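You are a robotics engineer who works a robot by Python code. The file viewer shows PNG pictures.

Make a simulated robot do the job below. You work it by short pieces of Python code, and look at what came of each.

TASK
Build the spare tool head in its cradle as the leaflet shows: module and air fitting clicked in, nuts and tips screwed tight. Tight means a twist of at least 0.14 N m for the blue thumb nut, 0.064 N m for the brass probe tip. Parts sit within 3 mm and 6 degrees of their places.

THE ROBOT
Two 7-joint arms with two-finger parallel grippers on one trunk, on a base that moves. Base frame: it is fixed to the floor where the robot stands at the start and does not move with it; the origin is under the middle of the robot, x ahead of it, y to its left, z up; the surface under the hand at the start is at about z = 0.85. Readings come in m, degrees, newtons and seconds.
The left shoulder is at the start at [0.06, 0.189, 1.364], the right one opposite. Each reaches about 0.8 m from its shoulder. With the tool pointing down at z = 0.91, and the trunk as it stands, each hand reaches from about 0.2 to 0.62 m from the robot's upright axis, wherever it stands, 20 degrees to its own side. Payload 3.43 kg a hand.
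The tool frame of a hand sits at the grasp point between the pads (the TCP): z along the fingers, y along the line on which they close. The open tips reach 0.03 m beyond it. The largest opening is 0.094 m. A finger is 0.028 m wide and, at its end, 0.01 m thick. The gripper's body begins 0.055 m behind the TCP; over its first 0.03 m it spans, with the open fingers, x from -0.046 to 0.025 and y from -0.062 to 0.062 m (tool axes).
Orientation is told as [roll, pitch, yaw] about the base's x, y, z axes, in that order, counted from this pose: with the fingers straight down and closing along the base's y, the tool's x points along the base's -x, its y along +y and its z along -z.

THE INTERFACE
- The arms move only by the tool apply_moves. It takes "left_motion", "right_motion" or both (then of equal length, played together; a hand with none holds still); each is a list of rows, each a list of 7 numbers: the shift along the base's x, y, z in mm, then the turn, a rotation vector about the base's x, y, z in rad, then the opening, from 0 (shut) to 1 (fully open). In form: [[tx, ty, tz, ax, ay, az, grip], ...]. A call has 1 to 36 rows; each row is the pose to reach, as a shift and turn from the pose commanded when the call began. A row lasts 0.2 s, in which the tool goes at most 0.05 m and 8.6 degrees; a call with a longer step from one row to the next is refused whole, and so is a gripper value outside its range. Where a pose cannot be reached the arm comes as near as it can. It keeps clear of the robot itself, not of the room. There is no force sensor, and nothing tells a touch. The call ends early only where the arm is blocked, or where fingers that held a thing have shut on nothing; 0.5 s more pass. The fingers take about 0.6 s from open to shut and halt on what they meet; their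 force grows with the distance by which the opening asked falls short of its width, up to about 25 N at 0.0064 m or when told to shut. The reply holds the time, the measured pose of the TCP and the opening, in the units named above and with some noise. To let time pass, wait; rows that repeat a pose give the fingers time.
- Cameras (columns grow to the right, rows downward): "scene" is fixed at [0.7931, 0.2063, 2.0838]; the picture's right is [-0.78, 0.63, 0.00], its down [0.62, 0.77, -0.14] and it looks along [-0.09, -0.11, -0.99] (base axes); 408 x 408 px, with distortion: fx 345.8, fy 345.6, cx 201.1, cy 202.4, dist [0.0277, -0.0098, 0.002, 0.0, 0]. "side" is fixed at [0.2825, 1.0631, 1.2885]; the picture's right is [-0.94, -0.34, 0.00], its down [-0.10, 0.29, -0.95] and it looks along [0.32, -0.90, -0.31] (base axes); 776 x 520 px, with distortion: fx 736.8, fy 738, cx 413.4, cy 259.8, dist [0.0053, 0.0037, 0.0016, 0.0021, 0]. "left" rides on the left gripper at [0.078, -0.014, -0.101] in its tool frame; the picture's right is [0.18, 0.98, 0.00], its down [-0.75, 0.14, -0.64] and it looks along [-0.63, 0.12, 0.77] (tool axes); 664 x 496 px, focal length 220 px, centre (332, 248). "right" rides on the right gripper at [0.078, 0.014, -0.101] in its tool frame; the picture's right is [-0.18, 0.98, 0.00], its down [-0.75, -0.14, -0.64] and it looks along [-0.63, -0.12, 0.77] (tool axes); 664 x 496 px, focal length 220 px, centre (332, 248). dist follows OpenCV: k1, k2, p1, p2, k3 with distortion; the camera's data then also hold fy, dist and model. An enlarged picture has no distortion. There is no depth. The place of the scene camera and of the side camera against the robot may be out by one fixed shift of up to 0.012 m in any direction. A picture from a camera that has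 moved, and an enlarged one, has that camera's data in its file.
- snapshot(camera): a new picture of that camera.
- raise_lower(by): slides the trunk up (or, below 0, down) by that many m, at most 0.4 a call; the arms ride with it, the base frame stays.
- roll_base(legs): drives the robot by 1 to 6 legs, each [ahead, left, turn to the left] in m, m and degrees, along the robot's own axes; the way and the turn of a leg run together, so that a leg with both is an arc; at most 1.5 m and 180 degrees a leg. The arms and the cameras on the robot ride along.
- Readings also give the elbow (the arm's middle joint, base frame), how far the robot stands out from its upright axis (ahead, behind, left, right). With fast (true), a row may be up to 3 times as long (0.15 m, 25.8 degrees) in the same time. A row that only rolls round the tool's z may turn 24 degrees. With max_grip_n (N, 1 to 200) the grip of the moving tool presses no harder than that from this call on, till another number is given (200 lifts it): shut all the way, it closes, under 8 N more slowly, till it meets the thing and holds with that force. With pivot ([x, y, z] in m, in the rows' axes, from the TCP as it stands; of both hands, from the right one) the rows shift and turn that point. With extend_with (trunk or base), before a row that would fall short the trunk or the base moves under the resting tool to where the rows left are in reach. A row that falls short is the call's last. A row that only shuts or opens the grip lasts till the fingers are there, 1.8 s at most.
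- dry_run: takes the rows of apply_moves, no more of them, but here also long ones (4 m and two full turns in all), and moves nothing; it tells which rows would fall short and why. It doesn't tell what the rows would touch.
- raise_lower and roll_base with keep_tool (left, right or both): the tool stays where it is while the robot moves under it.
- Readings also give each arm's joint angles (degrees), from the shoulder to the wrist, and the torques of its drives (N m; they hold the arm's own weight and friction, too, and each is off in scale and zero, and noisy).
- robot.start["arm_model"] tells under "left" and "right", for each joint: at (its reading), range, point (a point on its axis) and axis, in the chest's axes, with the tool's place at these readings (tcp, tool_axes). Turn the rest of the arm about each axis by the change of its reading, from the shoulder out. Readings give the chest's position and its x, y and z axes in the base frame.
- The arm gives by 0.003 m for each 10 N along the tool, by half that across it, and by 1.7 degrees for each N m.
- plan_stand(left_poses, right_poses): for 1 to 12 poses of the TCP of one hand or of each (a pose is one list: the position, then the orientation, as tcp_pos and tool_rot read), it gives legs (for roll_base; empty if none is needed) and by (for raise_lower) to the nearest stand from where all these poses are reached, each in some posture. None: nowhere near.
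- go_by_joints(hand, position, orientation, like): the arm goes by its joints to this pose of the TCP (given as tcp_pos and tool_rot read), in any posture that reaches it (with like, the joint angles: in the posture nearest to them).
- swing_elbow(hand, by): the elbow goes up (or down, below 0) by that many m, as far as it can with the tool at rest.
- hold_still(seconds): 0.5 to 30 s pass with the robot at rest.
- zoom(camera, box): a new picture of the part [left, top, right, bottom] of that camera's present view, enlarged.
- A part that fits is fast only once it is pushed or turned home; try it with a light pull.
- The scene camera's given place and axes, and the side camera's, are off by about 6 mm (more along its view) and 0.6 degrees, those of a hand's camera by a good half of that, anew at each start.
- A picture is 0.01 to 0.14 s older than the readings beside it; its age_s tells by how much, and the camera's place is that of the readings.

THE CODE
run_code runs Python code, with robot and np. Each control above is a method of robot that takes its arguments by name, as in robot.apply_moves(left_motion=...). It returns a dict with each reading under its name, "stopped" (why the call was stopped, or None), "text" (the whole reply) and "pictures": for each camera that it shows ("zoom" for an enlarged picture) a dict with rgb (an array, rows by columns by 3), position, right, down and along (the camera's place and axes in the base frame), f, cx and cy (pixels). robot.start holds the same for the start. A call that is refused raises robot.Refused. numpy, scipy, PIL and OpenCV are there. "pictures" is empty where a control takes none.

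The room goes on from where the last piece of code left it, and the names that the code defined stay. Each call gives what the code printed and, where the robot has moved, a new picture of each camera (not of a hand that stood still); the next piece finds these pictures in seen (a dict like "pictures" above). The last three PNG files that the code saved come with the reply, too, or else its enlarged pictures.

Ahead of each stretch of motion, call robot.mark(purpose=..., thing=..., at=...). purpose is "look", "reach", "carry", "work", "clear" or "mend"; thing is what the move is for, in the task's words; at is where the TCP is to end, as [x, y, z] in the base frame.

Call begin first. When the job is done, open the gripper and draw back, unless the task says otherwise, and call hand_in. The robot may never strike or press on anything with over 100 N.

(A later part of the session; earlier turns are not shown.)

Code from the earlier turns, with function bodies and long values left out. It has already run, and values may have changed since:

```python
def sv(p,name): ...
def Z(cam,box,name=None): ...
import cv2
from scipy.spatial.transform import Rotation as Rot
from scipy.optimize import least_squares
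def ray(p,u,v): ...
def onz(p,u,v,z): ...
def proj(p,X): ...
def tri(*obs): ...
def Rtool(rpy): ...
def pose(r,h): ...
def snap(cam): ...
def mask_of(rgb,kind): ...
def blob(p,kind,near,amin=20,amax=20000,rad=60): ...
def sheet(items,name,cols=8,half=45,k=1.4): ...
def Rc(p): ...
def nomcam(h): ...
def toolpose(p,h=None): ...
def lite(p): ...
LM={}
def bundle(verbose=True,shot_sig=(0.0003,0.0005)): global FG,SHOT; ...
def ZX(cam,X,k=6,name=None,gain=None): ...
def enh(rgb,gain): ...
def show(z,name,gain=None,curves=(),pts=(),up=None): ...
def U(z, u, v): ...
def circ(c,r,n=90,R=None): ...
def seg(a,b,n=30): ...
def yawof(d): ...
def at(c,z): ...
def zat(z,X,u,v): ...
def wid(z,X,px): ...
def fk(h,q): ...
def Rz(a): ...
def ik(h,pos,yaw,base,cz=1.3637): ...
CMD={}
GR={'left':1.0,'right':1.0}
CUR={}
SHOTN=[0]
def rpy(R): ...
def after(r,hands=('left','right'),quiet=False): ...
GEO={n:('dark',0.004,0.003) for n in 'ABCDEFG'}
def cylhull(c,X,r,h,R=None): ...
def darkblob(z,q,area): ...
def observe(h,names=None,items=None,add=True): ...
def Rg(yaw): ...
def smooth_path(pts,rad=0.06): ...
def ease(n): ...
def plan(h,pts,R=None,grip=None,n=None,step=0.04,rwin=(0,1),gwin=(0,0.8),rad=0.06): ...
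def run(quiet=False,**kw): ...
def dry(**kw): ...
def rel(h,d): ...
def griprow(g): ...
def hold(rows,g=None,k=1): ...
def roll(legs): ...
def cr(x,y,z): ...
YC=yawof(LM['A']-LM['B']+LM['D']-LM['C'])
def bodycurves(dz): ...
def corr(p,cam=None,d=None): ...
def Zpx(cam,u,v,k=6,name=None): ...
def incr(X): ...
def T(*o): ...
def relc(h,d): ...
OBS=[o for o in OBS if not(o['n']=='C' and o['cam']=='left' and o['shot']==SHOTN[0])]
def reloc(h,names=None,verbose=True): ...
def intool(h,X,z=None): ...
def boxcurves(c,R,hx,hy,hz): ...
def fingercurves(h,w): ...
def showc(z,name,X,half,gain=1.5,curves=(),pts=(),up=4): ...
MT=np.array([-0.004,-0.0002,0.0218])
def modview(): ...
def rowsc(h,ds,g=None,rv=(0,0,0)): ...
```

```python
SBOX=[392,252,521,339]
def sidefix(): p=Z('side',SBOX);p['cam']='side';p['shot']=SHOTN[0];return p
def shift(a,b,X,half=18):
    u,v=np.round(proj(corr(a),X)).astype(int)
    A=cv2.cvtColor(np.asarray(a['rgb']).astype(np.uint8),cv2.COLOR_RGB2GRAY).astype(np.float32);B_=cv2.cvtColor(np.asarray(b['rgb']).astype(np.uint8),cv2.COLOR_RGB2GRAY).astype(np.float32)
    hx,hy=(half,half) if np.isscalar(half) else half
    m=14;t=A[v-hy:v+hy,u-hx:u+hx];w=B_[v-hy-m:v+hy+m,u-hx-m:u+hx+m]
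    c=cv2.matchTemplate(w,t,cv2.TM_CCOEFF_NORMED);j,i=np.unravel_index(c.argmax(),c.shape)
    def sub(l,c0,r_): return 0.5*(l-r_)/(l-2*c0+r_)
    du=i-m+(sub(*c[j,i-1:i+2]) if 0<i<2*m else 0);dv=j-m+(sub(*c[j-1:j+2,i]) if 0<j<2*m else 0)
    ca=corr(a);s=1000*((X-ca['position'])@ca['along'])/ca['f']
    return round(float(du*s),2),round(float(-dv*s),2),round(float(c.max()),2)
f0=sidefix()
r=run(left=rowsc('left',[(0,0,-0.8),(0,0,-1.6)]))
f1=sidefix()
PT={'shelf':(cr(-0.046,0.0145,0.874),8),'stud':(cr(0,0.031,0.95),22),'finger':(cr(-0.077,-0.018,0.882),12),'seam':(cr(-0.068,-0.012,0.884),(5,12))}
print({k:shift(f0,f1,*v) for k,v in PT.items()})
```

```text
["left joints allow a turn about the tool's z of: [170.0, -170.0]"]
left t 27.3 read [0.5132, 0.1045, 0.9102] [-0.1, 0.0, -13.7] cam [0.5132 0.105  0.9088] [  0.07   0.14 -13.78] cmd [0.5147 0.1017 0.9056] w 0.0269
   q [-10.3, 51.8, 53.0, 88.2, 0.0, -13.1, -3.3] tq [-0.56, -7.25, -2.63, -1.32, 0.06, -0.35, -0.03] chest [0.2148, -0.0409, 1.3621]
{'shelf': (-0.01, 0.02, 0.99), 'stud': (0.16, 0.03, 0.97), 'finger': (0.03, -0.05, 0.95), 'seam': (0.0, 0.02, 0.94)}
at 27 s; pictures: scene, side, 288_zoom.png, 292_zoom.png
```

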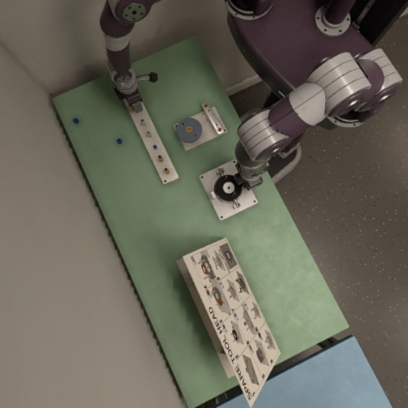

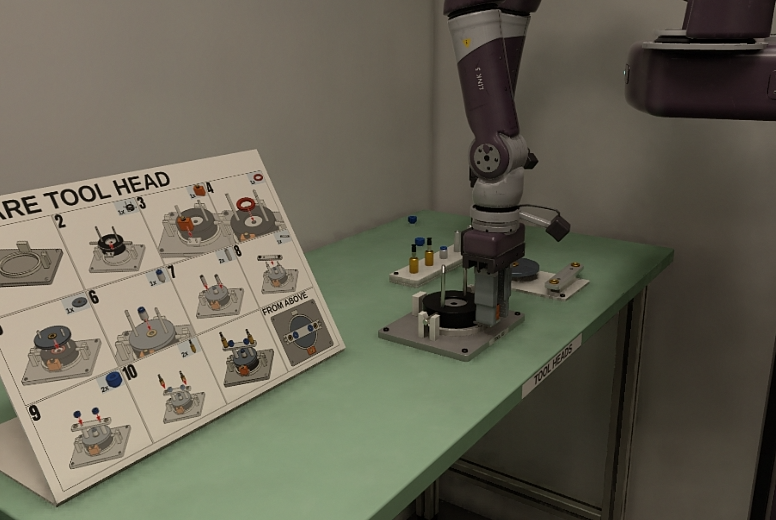

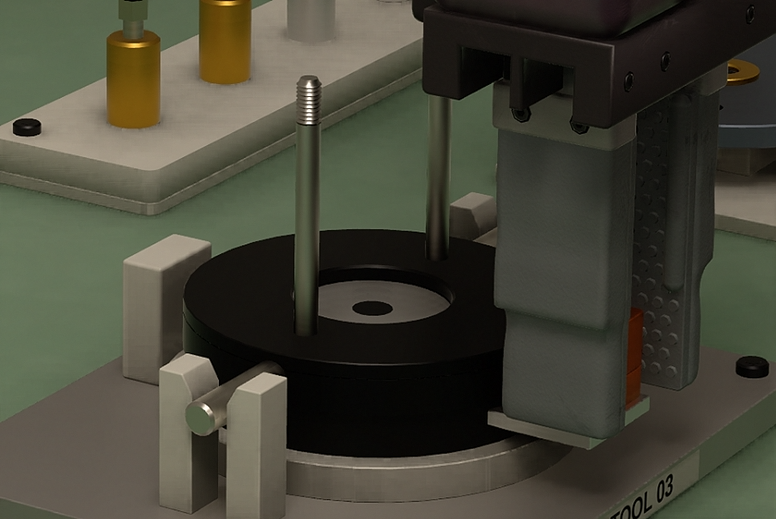

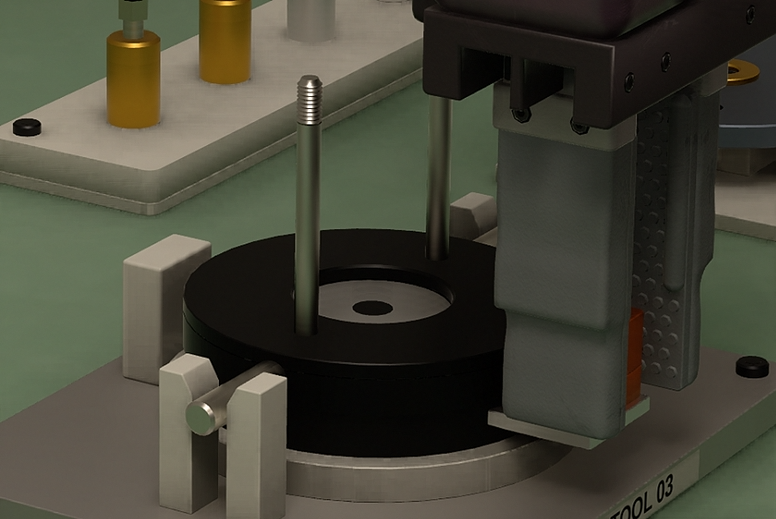

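```python
r=run(left=rowsc('left',[(0,0,3),(0,0,5.5),(0,0,7.0)]))
f2=sidefix();print({k:shift(f0,f2,*v) for k,v in PT.items()})
reloc('left');z1,z2=modview()
```

```text
["left joints allow a turn about the tool's z of: [170.0, -170.0]"]
left t 28.4 read [0.5139, 0.1043, 0.9116] [0.0, 0.2, -13.7] cam [0.5126 0.1048 0.9104] [ -0.     0.21 -13.74] cmd [0.5147 0.1017 0.9126] w 0.0269
   q [-10.4, 51.2, 53.0, 88.7, 0.0, -12.9, -3.2] tq [-0.47, -12.12, -4.47, 0.08, -0.02, -0.09, 0.03] chest [0.2157, -0.0416, 1.361]
{'shelf': (0.06, 1.71, 0.87), 'stud': (-1.46, 0.93, 0.93), 'finger': (-0.21, 2.01, 0.88), 'seam': (-0.22, 2.16, 0.82)}
left reloc ['A', 'B'] [ 0.3  1.  -0.  -0.1  0.3 -0.7] res 0.7 tool [0.5133 0.1052 0.9111] cr [-63.15   0.53 911.07] [ -0.01   0.2  -13.7 ]
module [-59.22   0.33 889.26] bottom 0.8782552974265428
at 28 s; pictures: scene, side, l1.png, l2.png
```

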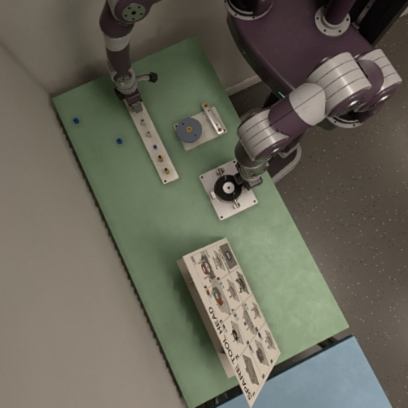

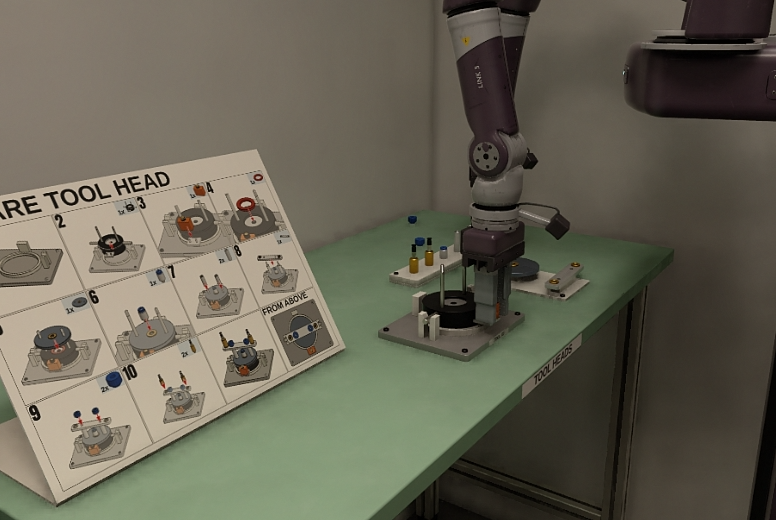

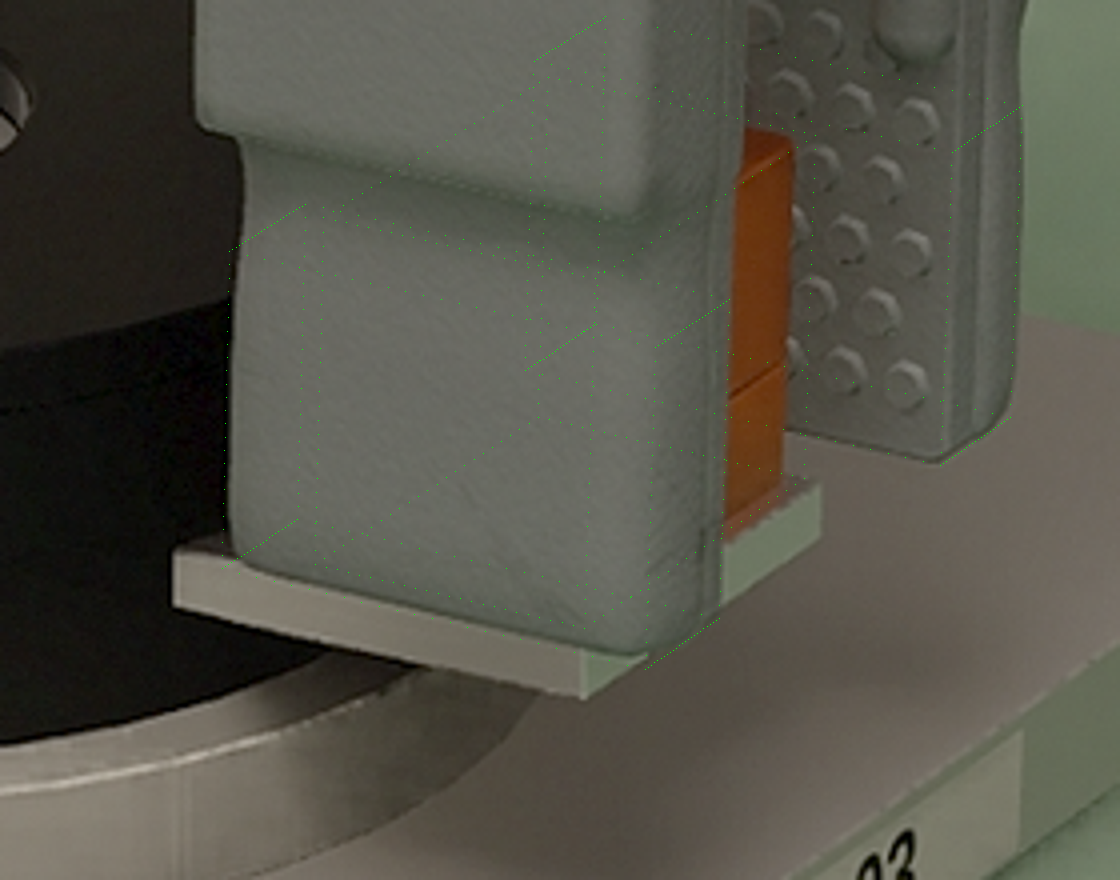

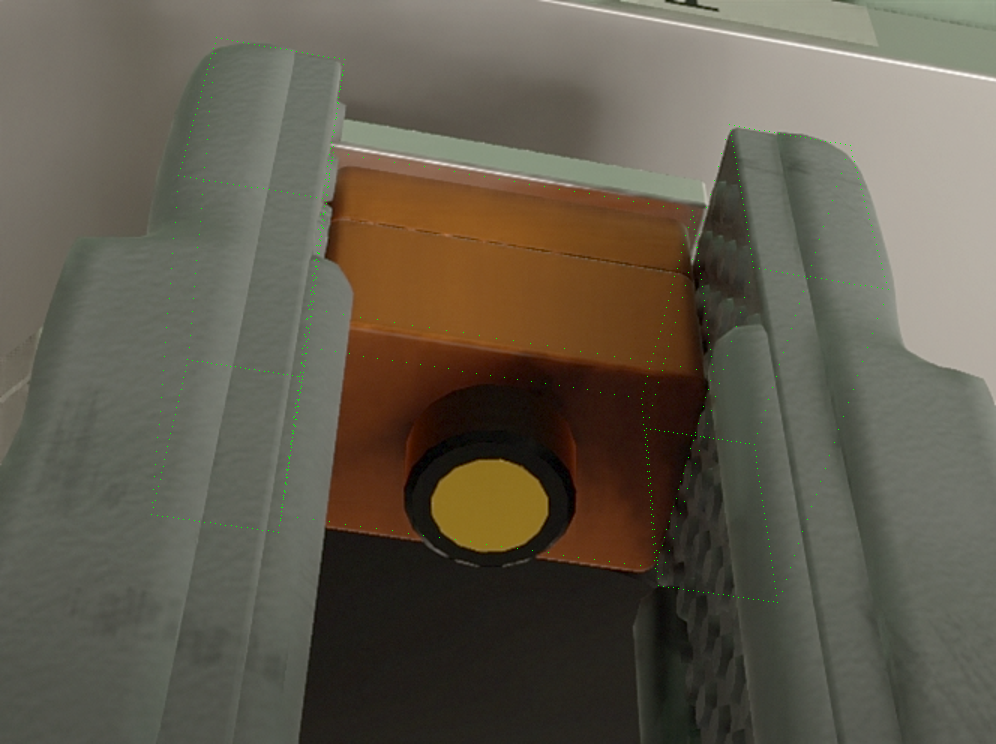

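```python
r=run(left=rowsc('left',[(0,0,-1.5),(0,0,-3.0)]),quiet=True)
robot.mark(purpose='clear',thing='module',at=[0.41,0.31,1.14])
GR['left']=0.45
ll=griprow(0.45)+plan('left',[relc('left',[-6,0,85]),[0.41,0.31,1.14]],R=-42,grip=1.0,n=12,rwin=(0.25,1),gwin=(0.25,0.8),rad=0.04)
r=run(left=ll)
reloc('left');reloc('right')
f3=sidefix();print({k:shift(f0,f3,*v) for k,v in PT.items()});show(f3,'l1.png',1.5,bodycurves(-0.002))
zs=ZX('side',LM['ring'],6);zs=showc(zs,'l2.png',LM['ring']+[0,0,0.01],(140,110),1.5,fingercurves('right',0.0551)+[circ(LM['ring']+[0,0,s*0.002],0.019) for s in(1,-1)])
zl=ZX('left',cr(0,0,0.9),6);show(zl,'l3.png',1.5,bodycurves(-0.002))
```

```text
["left joints allow a turn about the tool's z of: [170.0, -170.0]"]
["left joints allow a turn about the tool's z of: [240.0, -260.0]"]
left t 32.2 read [0.4113, 0.3121, 1.141] [-0.2, 0.3, -41.6] cam [0.4086 0.3149 1.1391] [ -0.32   0.36 -41.71] cmd [0.41 0.31 1.14] w 0.0939
   q [50.4, 6.7, 36.6, 131.0, -2.2, 6.0, -89.9] tq [-0.76, -7.32, -5.18, -1.94, 0.08, 0.04, -0.05] chest [0.2151, -0.0399, 1.3619]
left reloc ['A', 'D'] [-0.   1.   0.  -0.7 -0.  -0. ] res 0.3 tool [0.4093 0.3145 1.1398] cr [-214.03  179.   1139.81] [ -0.31   0.32 -41.71]
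  drop ring 4.7
right reloc ['fit'] [ 0.1  0.8  0.1 -0.2  0.   0.2] res 0.2 tool [ 0.6338 -0.3639  0.9163] cr [ 165.71 -426.24  916.33] [  0.06   0.55 -13.93]
{'shelf': (1.53, 0.46, 0.79), 'stud': (-0.35, 0.02, 0.95), 'finger': (2.77, 0.52, 0.19), 'seam': (-0.49, 0.23, 0.34)}
at 32 s; pictures: scene, left, side, l1.png, l2.png, l3.png
```

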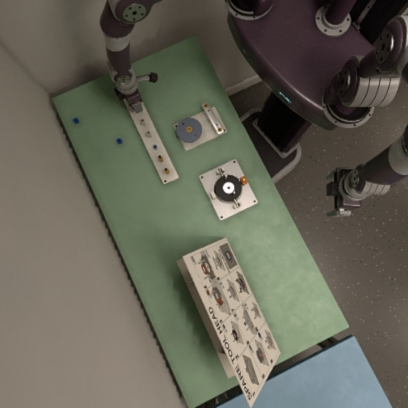

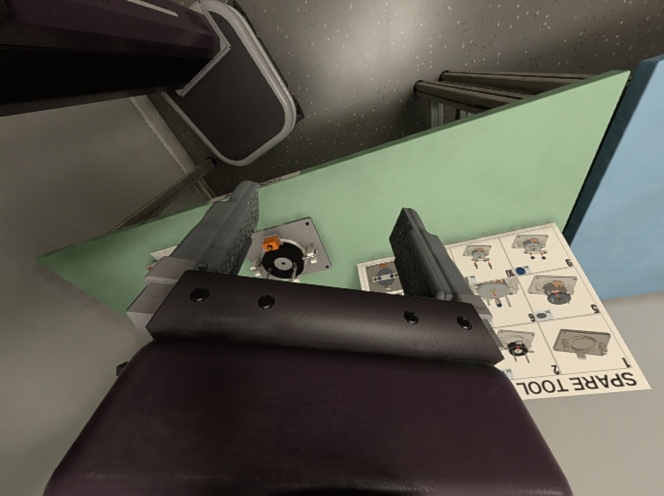

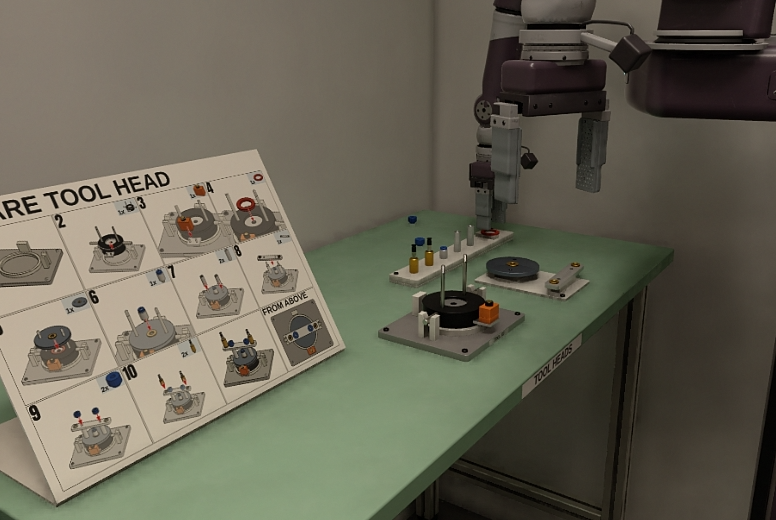

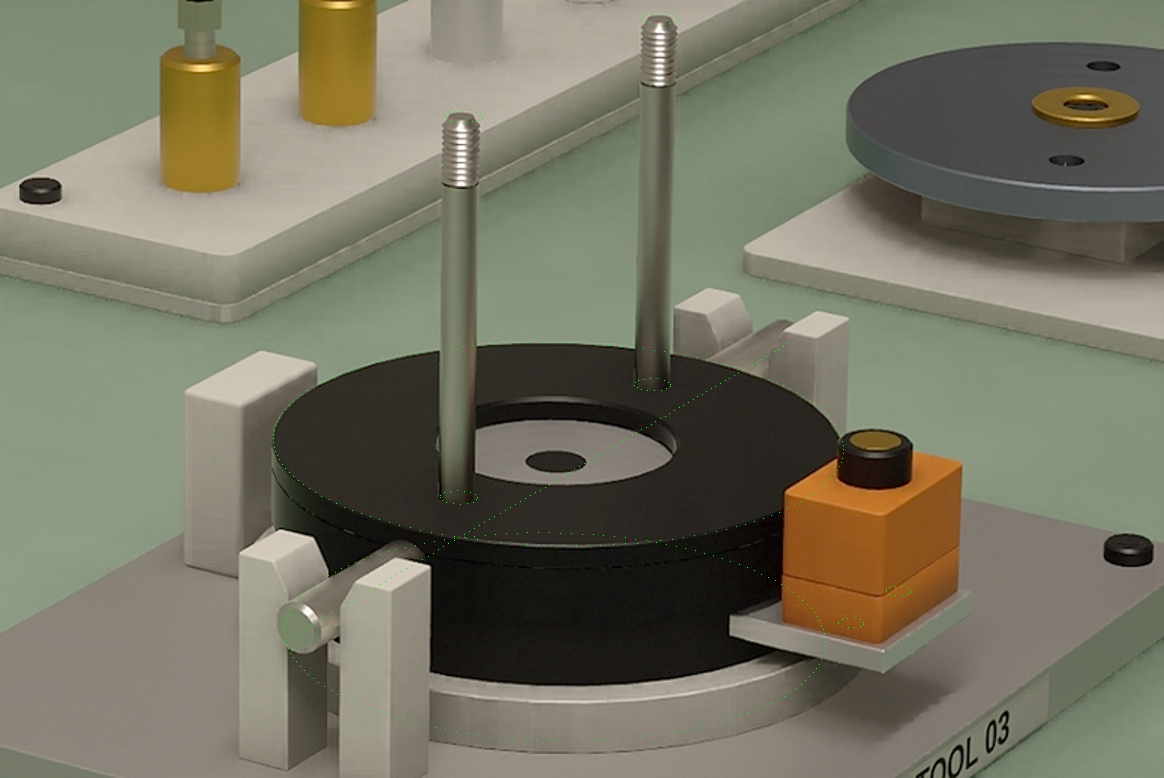

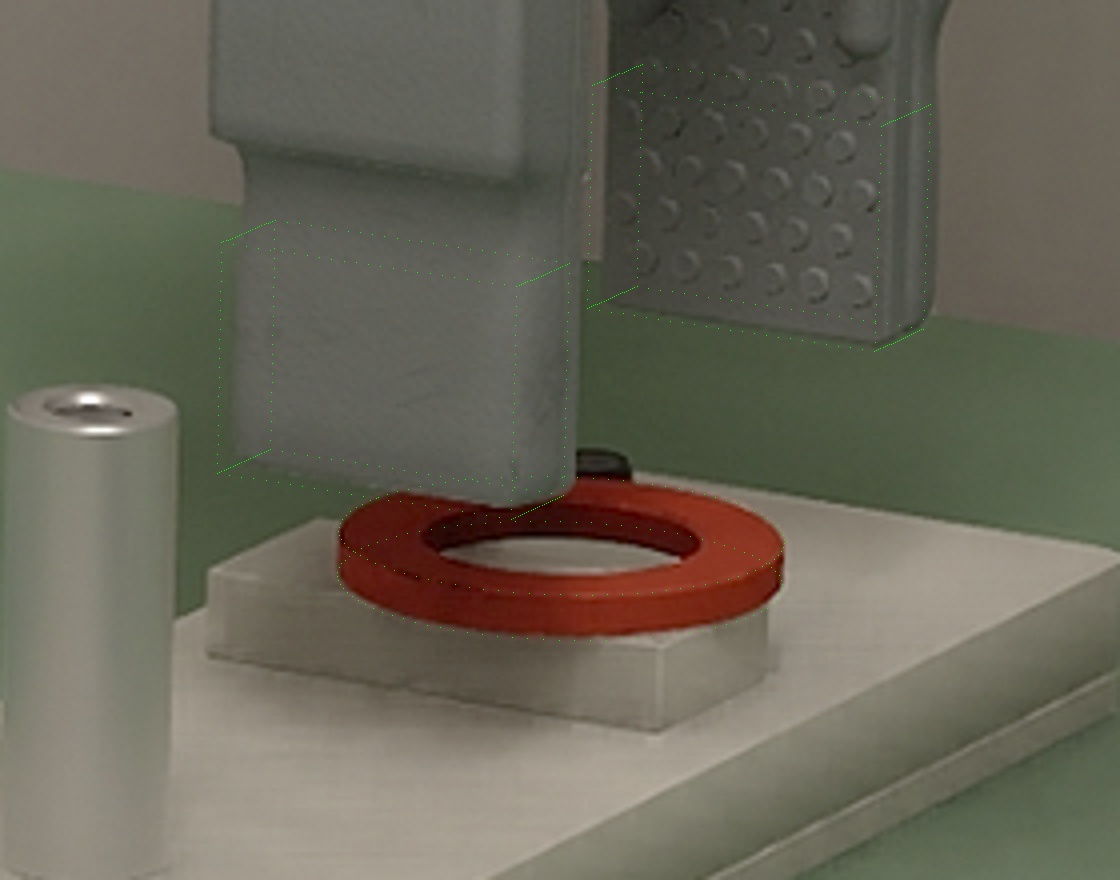

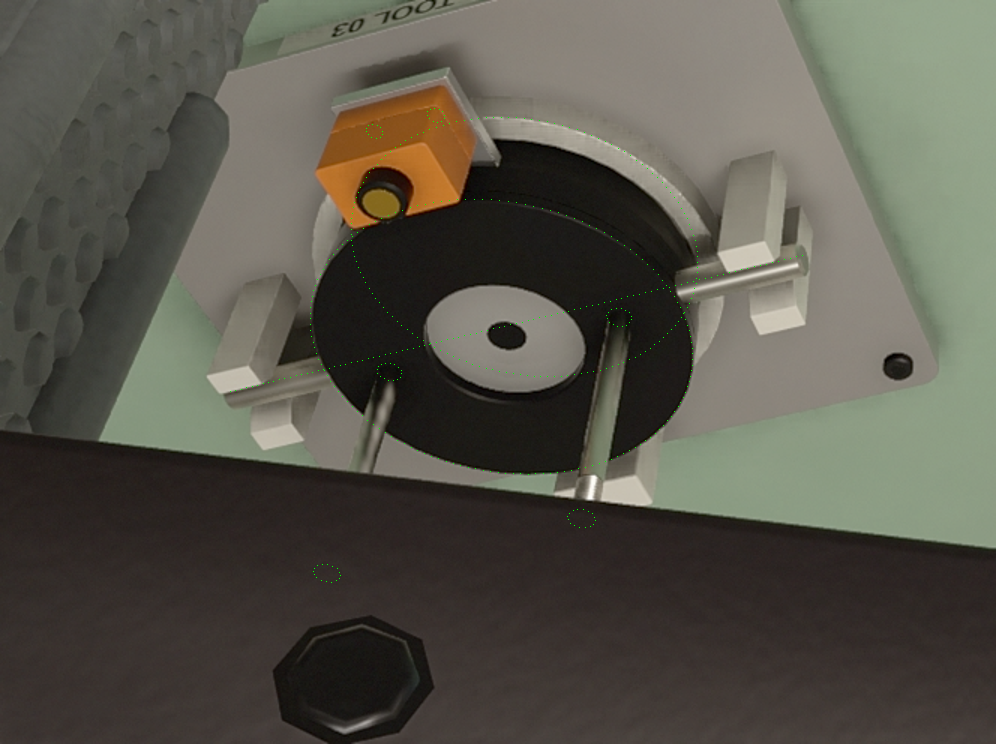

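```python
OBS=[o for o in OBS if not(o['cam']=='right' and o['shot']==SHOTN[0])]
robot.mark(purpose='reach',thing='red seal ring',at=list(at(LM['ring'],0.9024)))
def Ry(a): return Rot.from_euler('y',a,degrees=True).as_matrix()
def Rx(a): return Rot.from_euler('x',a,degrees=True).as_matrix()
r=run(right=plan('right',[rel('right',[0.8,2.6,-14.2])],R=Ry(-0.35)@CMD['right'][1],grip=0.5,n=3))
reloc('right',['ring'])
zs=ZX('side',LM['ring'],6);zs=showc(zs,'l1.png',LM['ring']+[0,0,0.005],(140,110),1.5,fingercurves('right',r['right_grip_width'])+[circ(LM['ring']+[0,0,s*0.002],0.019) for s in(1,-1)])
zr=ZX('right',LM['ring'],4);show(zr,'l2.png',1.5,fingercurves('right',r['right_grip_width'])+[circ(LM['ring']+[0,0,s*0.002],0.019) for s in(1,-1)])
```

```text
["right joints allow a turn about the tool's z of: [180.0, -160.0]"]
right t 33.1 read [0.6326, -0.3616, 0.9022] [0.2, 0.0, -13.9] cam [ 0.6325 -0.3609  0.9005] [  0.25   0.18 -13.89] cmd [ 0.6348 -0.3595  0.9008] w 0.0468
   q [20.4, 68.4, 27.9, 73.9, 1.4, 9.8, -7.8] tq [0.69, -13.71, -7.39, -1.04, 0.08, -0.06, -0.07] chest [0.2154, -0.0399, 1.3619]
right no landmarks
at 33 s; pictures: scene, right, side, l1.png, l2.png
```

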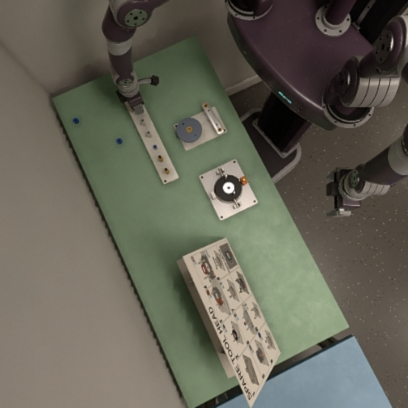

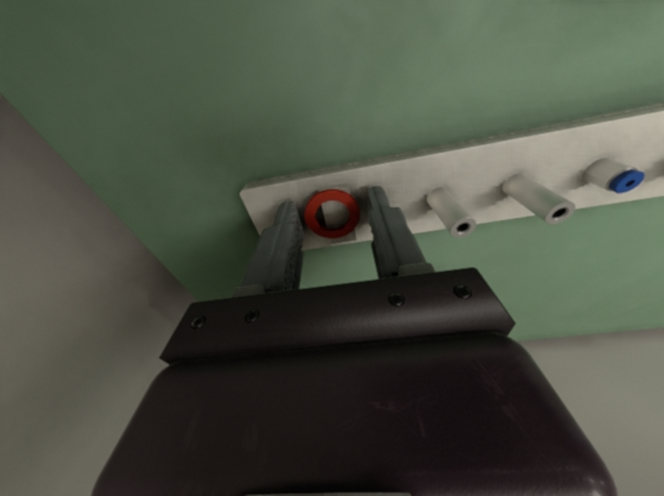

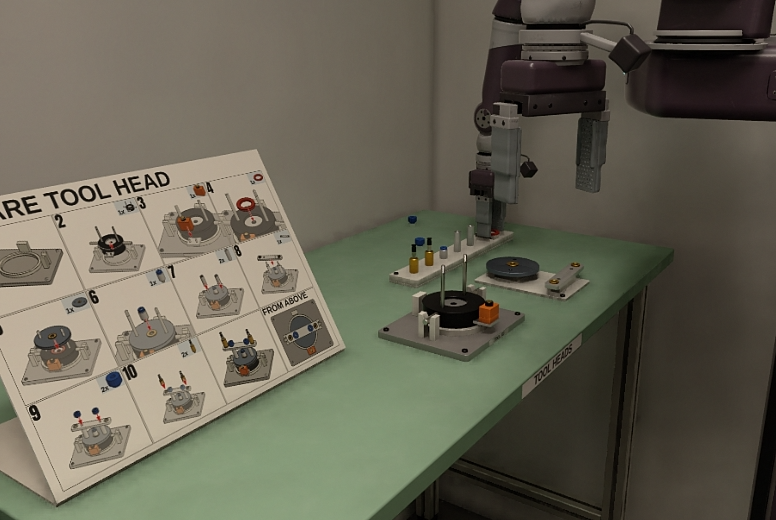

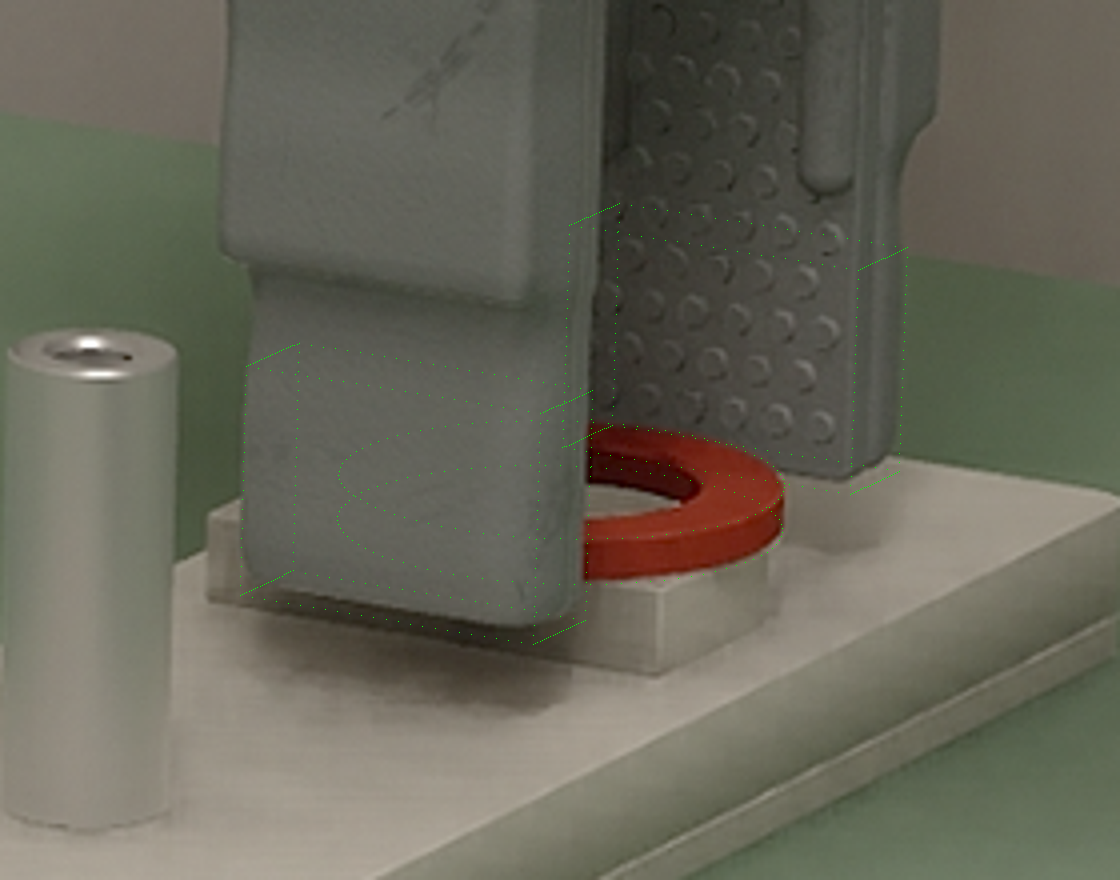

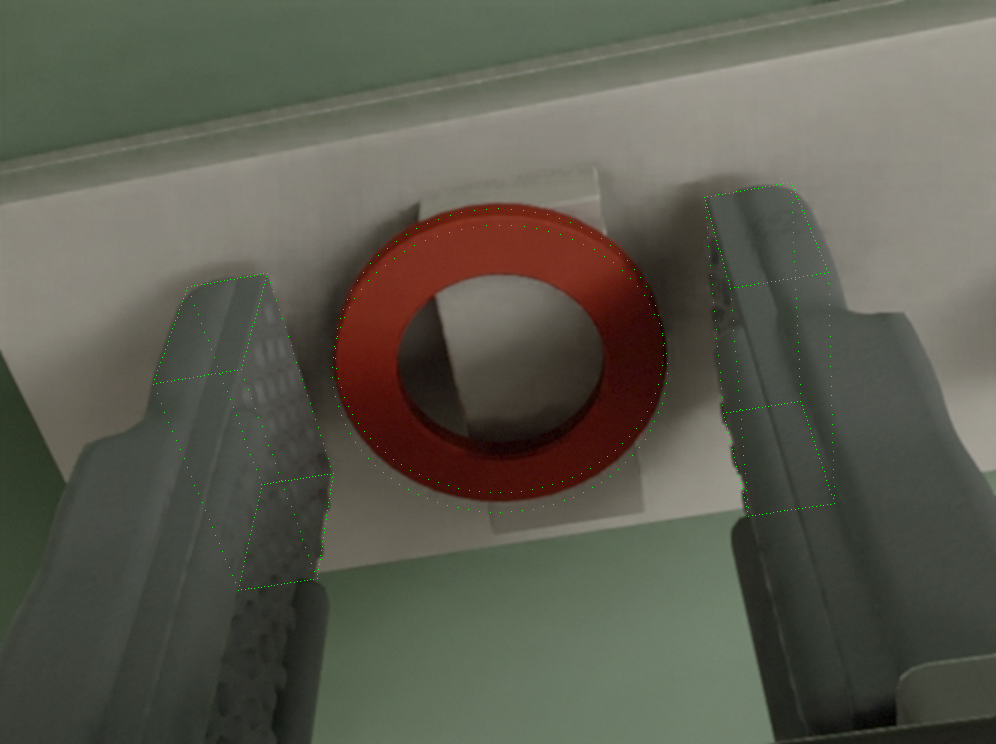

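```python
r=run(right=[[0.5,-0.7,0.4,0,0,0,0.5],[0.5,-0.7,0.4,0,0,0,0.0]],max_grip_n=10)
GEO.pop('ring')
zr=ZX('right',LM['ring'],4);show(zr,'l2.png',1.5)
zs=ZX('side',LM['ring'],6);zs=showc(zs,'l1.png',LM['ring']+[0,0,0.005],(140,110),1.5)
```

```text
["right joints allow a turn about the tool's z of: [180.0, -160.0]"]
right t 33.9 read [0.6336, -0.3612, 0.9032] [0.2, 0.1, -13.9] cam [ 0.6337 -0.3619  0.9027] [  0.13   0.12 -13.93] cmd [ 0.6353 -0.3602  0.9012] w 0.0376
   q [20.4, 68.3, 27.8, 73.9, 1.1, 10.1, -7.5] tq [0.29, -13.97, -7.45, -0.85, -0.05, 0.02, -0.03] chest [0.2153, -0.0399, 1.3619]
at 34 s; pictures: scene, right, side, l2.png, l1.png
```

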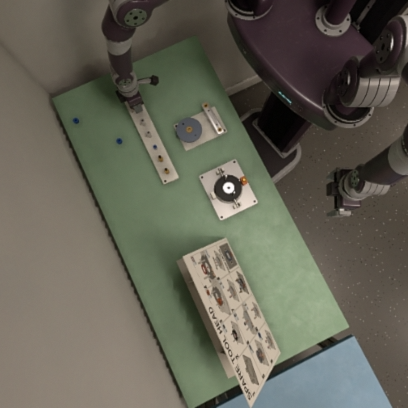

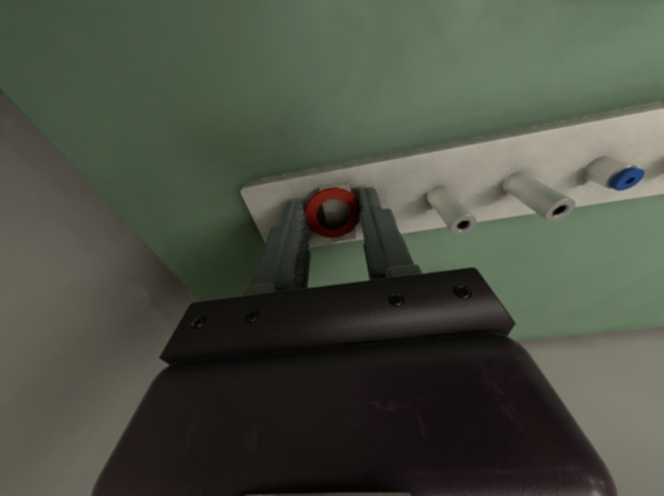

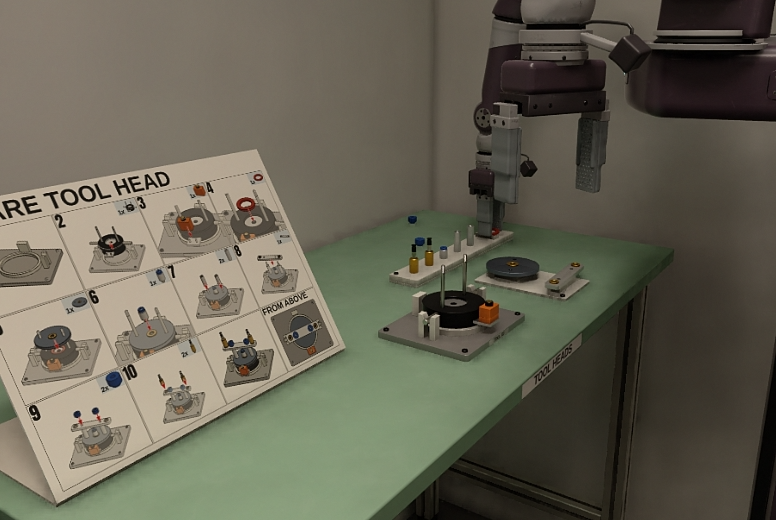

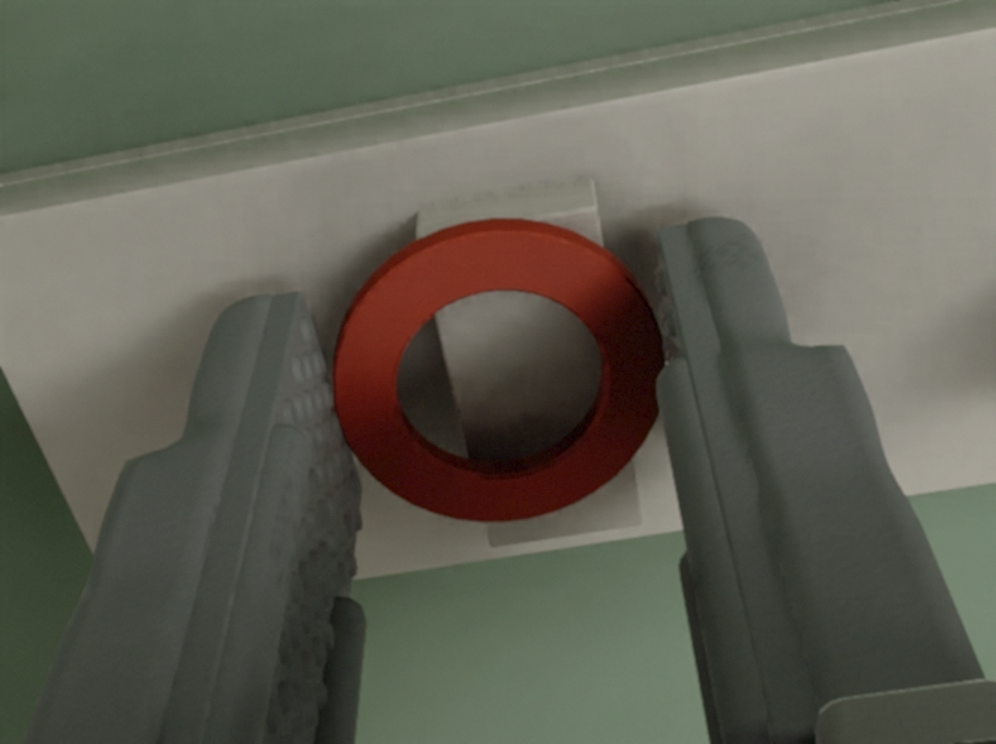

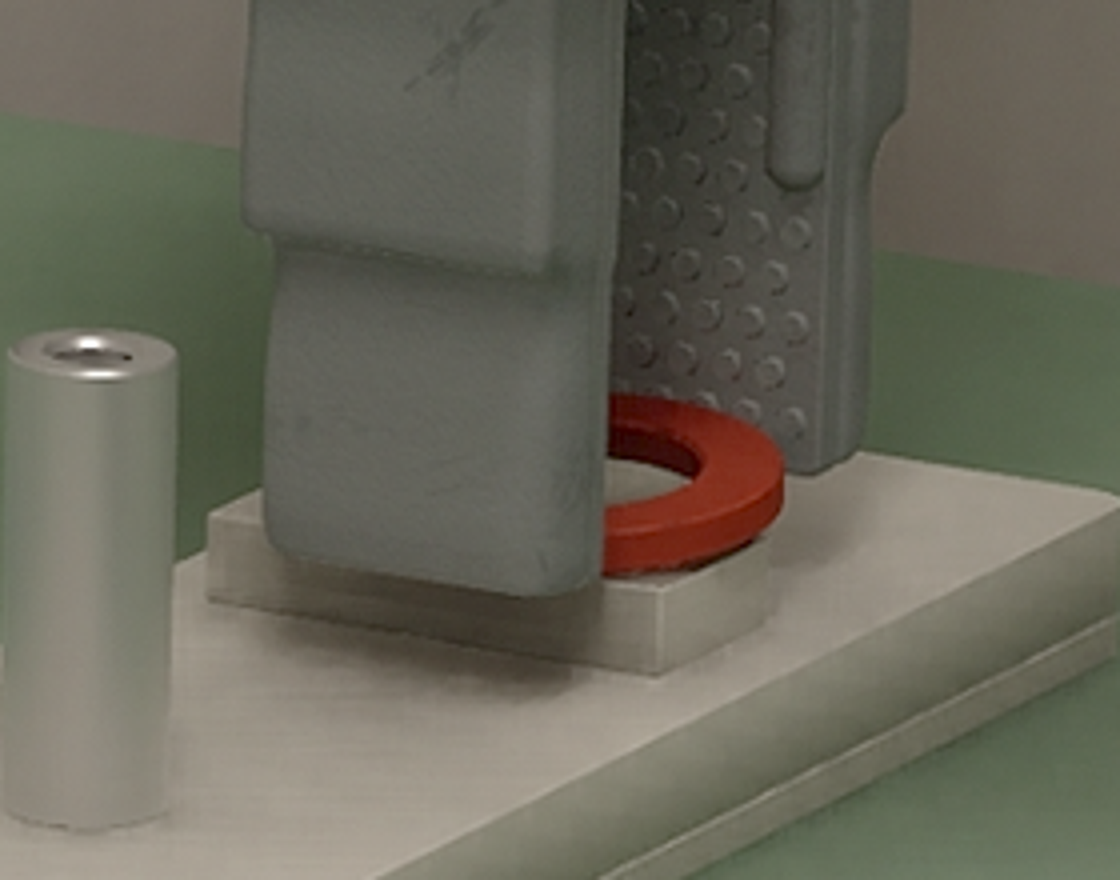

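```python
robot.mark(purpose='carry',thing='red seal ring',at=list(cr(0,0,0.923)))
def ringfit(zs_):
    # fit ring pose to outer silhouettes (robust to occlusion)
    data=[]
    for z in zs_:
        m=mask_of(z['rgb'],'red').astype(np.uint8);cs,_=cv2.findContours(m,cv2.RETR_EXTERNAL,cv2.CHAIN_APPROX_NONE)
        q=proj(corr(z),RG);c=np.vstack([c.reshape(-1,2) for c in cs if cv2.contourArea(c)>100 and np.linalg.norm(c.reshape(-1,2).mean(0)-q)<160])
        H=cv2.convexHull(c).reshape(-1,2).astype(np.float32);data.append((corr(z),H))
    def f(x):
        R=Rot.from_rotvec([x[3],x[4],0]).as_matrix();out=[]
        for c,H in data:
            M=cylhull(c,x[:3],0.019,0.0035,R)[2];out+=[cv2.pointPolygonTest(M,(float(a),float(b)),True) for a,b in H]
        return np.array(out)
    s=least_squares(f,np.r_[RG,0.01,0.01],x_scale=[1e-3]*3+[0.05]*2,diff_step=None,jac=lambda x:np.stack([(f(x+e)-f(x-e))/(2*e.max()) for e in np.diag([1e-4]*3+[5e-3]*2)],1),loss='cauchy',f_scale=0.7)
    n=Rot.from_rotvec([s.x[3],s.x[4],0]).as_matrix()[:,2]
    print('ring',s.x[:3],'cr',incr(s.x[:3]),'normal cr',Rz(-YC)@n,'in tool',intool('right',s.x[:3]),n@CUR['right'][1],'med res',np.median(np.abs(s.fun)).round(2));return s.x
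RG=LM['ring'];x=ringfit([zr,zs])
r=run(right=[[0,0,4,0,0,0,0],[0,0,14,0,0,0,0]])
RG=LM['ring']+[0,0,0.015];zr=ZX('right',RG,4);zs=ZX('side',RG,6);zs=showc(zs,'l1.png',RG,(140,110),1.5);x=ringfit([zr,zs])
```

```text
ring [ 0.6342 -0.3617  0.875 ] cr [ 165.6  -423.98  874.96] normal cr [-0.0304  0.0706  0.997 ] in tool [-0.0005  0.0003  0.0277] [ 0.0326  0.0727 -0.9968] med res 0.65
["right joints allow a turn about the tool's z of: [180.0, -160.0]"]
right t 34.9 read [0.6329, -0.3637, 0.9158] [0.2, 0.2, -14.0] cam [ 0.6322 -0.3613  0.9159] [  0.11   0.21 -13.86] cmd [ 0.6353 -0.3602  0.9152] w 0.0374
   q [20.5, 65.7, 28.2, 75.9, 0.9, 10.3, -7.4] tq [0.42, -13.36, -7.77, -1.06, -0.01, 0.0, -0.04] chest [0.2153, -0.0399, 1.3619]
ring [ 0.6326 -0.3612  0.8876] cr [ 163.89 -423.89  887.58] normal cr [0.0035 0.0516 0.9987] in tool [-0.0005  0.0002  0.0283] [ 0.0003  0.0536 -0.9986] med res 0.74
at 35 s; pictures: scene, right, side, l1.png
```

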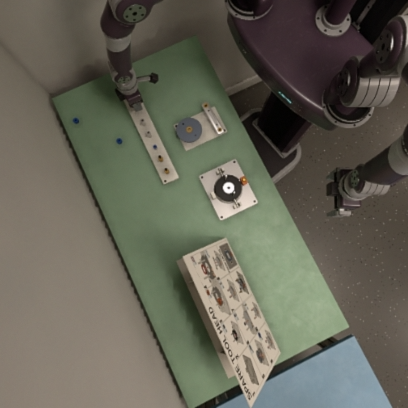

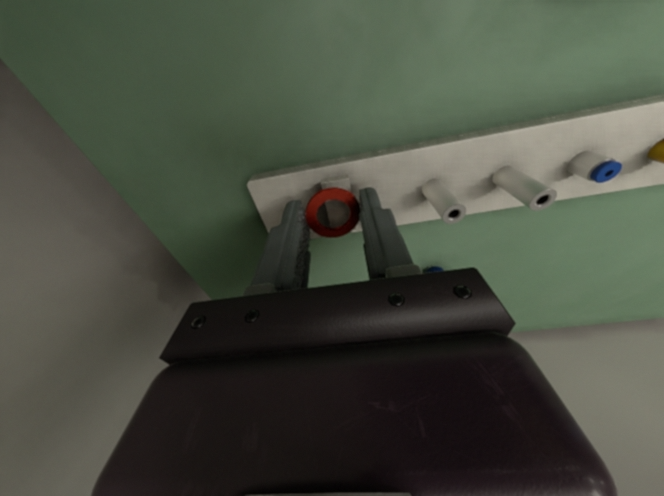

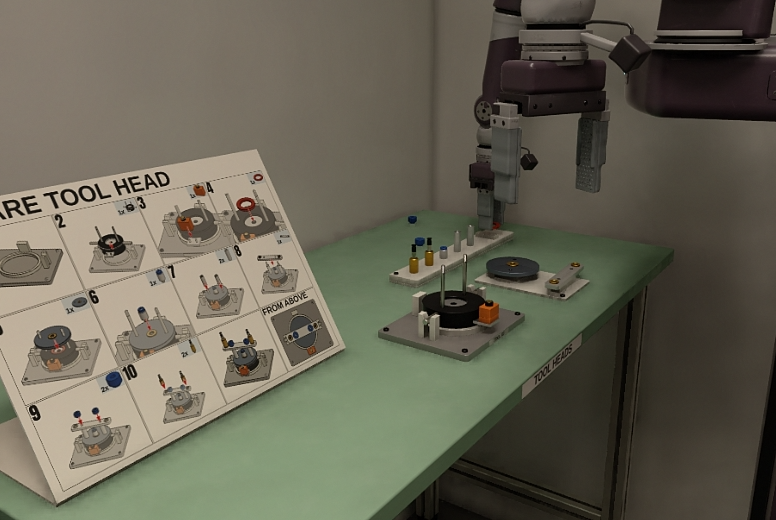

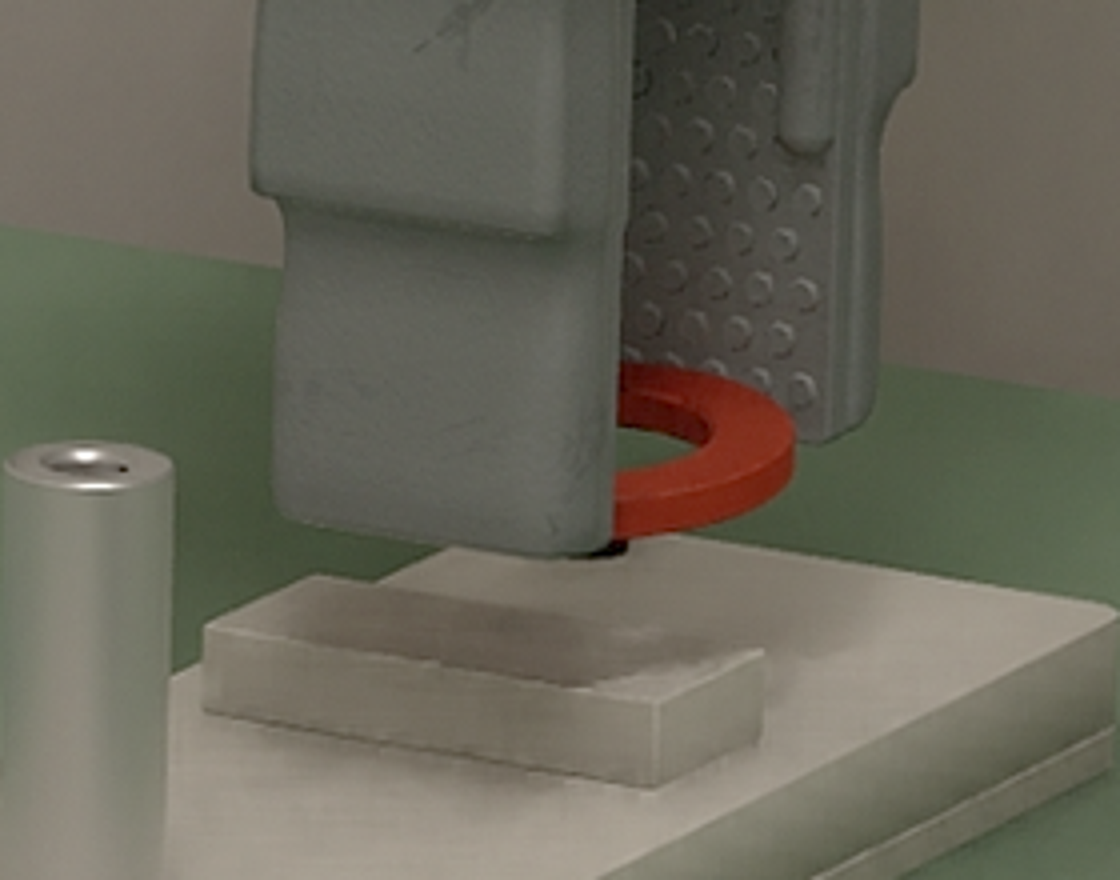

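```python
OFF=Ry(-0.35)
def RR(yaw): return OFF@Rg(yaw+0.15)
YP=YC+90
rr=plan('right',[rel('right',[-5,15,70]),cr(0.001,-0.10,1.025),cr(0.001,0.002,1.025),cr(0.001,0.002,0.929)],R=RR(YP),n=22,rwin=(0.06,0.78),rad=0.035)
r=run(right=rr)
reloc('right');reloc('left')
def ringview():
    global RG
    t,R=CUR['right'];RG=t+R@[-0.0005,0.0002,0.028]
    cv=[circ(cr(0.0001,0,0.892),0.020),circ(cr(0.0001,0,0.888),0.005,30)]
    zr=ZX('right',RG,4);zs=ZX('side',RG,6);zs=showc(zs,'l1.png',RG,(140,110),1.5,cv+fingercurves('right',0.0374));zl=ZX('left',RG,6);show(zr,'l2.png',1.5,cv);zl=showc(zl,'l3.png',RG,(140,110),1.5,cv)
    ringfit([zr,zs,zl]);return zs,zr,zl
zs,zr,zl=ringview()
```

```text
["right joints allow a turn about the tool's z of: [200.0, -140.0]"]
right t 40.1 read [0.5726, 0.0896, 0.9311] [-0.3, 0.2, 76.1] cam [0.5724 0.0906 0.9312] [-0.29  0.37 76.2 ] cmd [0.5759 0.0913 0.929 ] w 0.0374
   q [-46.8, 69.7, 22.0, 67.3, -1.0, 20.9, -28.4] tq [0.51, -14.95, -8.68, -1.71, 0.0, 0.08, -0.07] chest [0.2147, -0.0388, 1.3622]
right reloc ['B', 'C'] [-0.2 -0.4  0.5 -0.  -0.  -0. ] res 0.2 tool [0.5727 0.0905 0.9306] cr [ -1.98   0.44 930.58] [-0.29  0.37 76.2 ]
left reloc ['A', 'D'] [ 1.2  0.6 -0.1 -0.5  0.8 -0.1] res 0.7 tool [0.4103 0.3164 1.1391] cr [-213.55  181.11 1139.13] [ -0.45   0.36 -41.8 ]
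ring [0.5727 0.0907 0.9024] cr [ -1.99   0.71 902.41] normal cr [-0.0838  0.0025  0.9965] in tool [-0.0004  0.0001  0.0282] [ 0.0038  0.0787 -0.9969] med res 0.41
at 40 s; pictures: scene, right, side, l1.png, l2.png, l3.png
```

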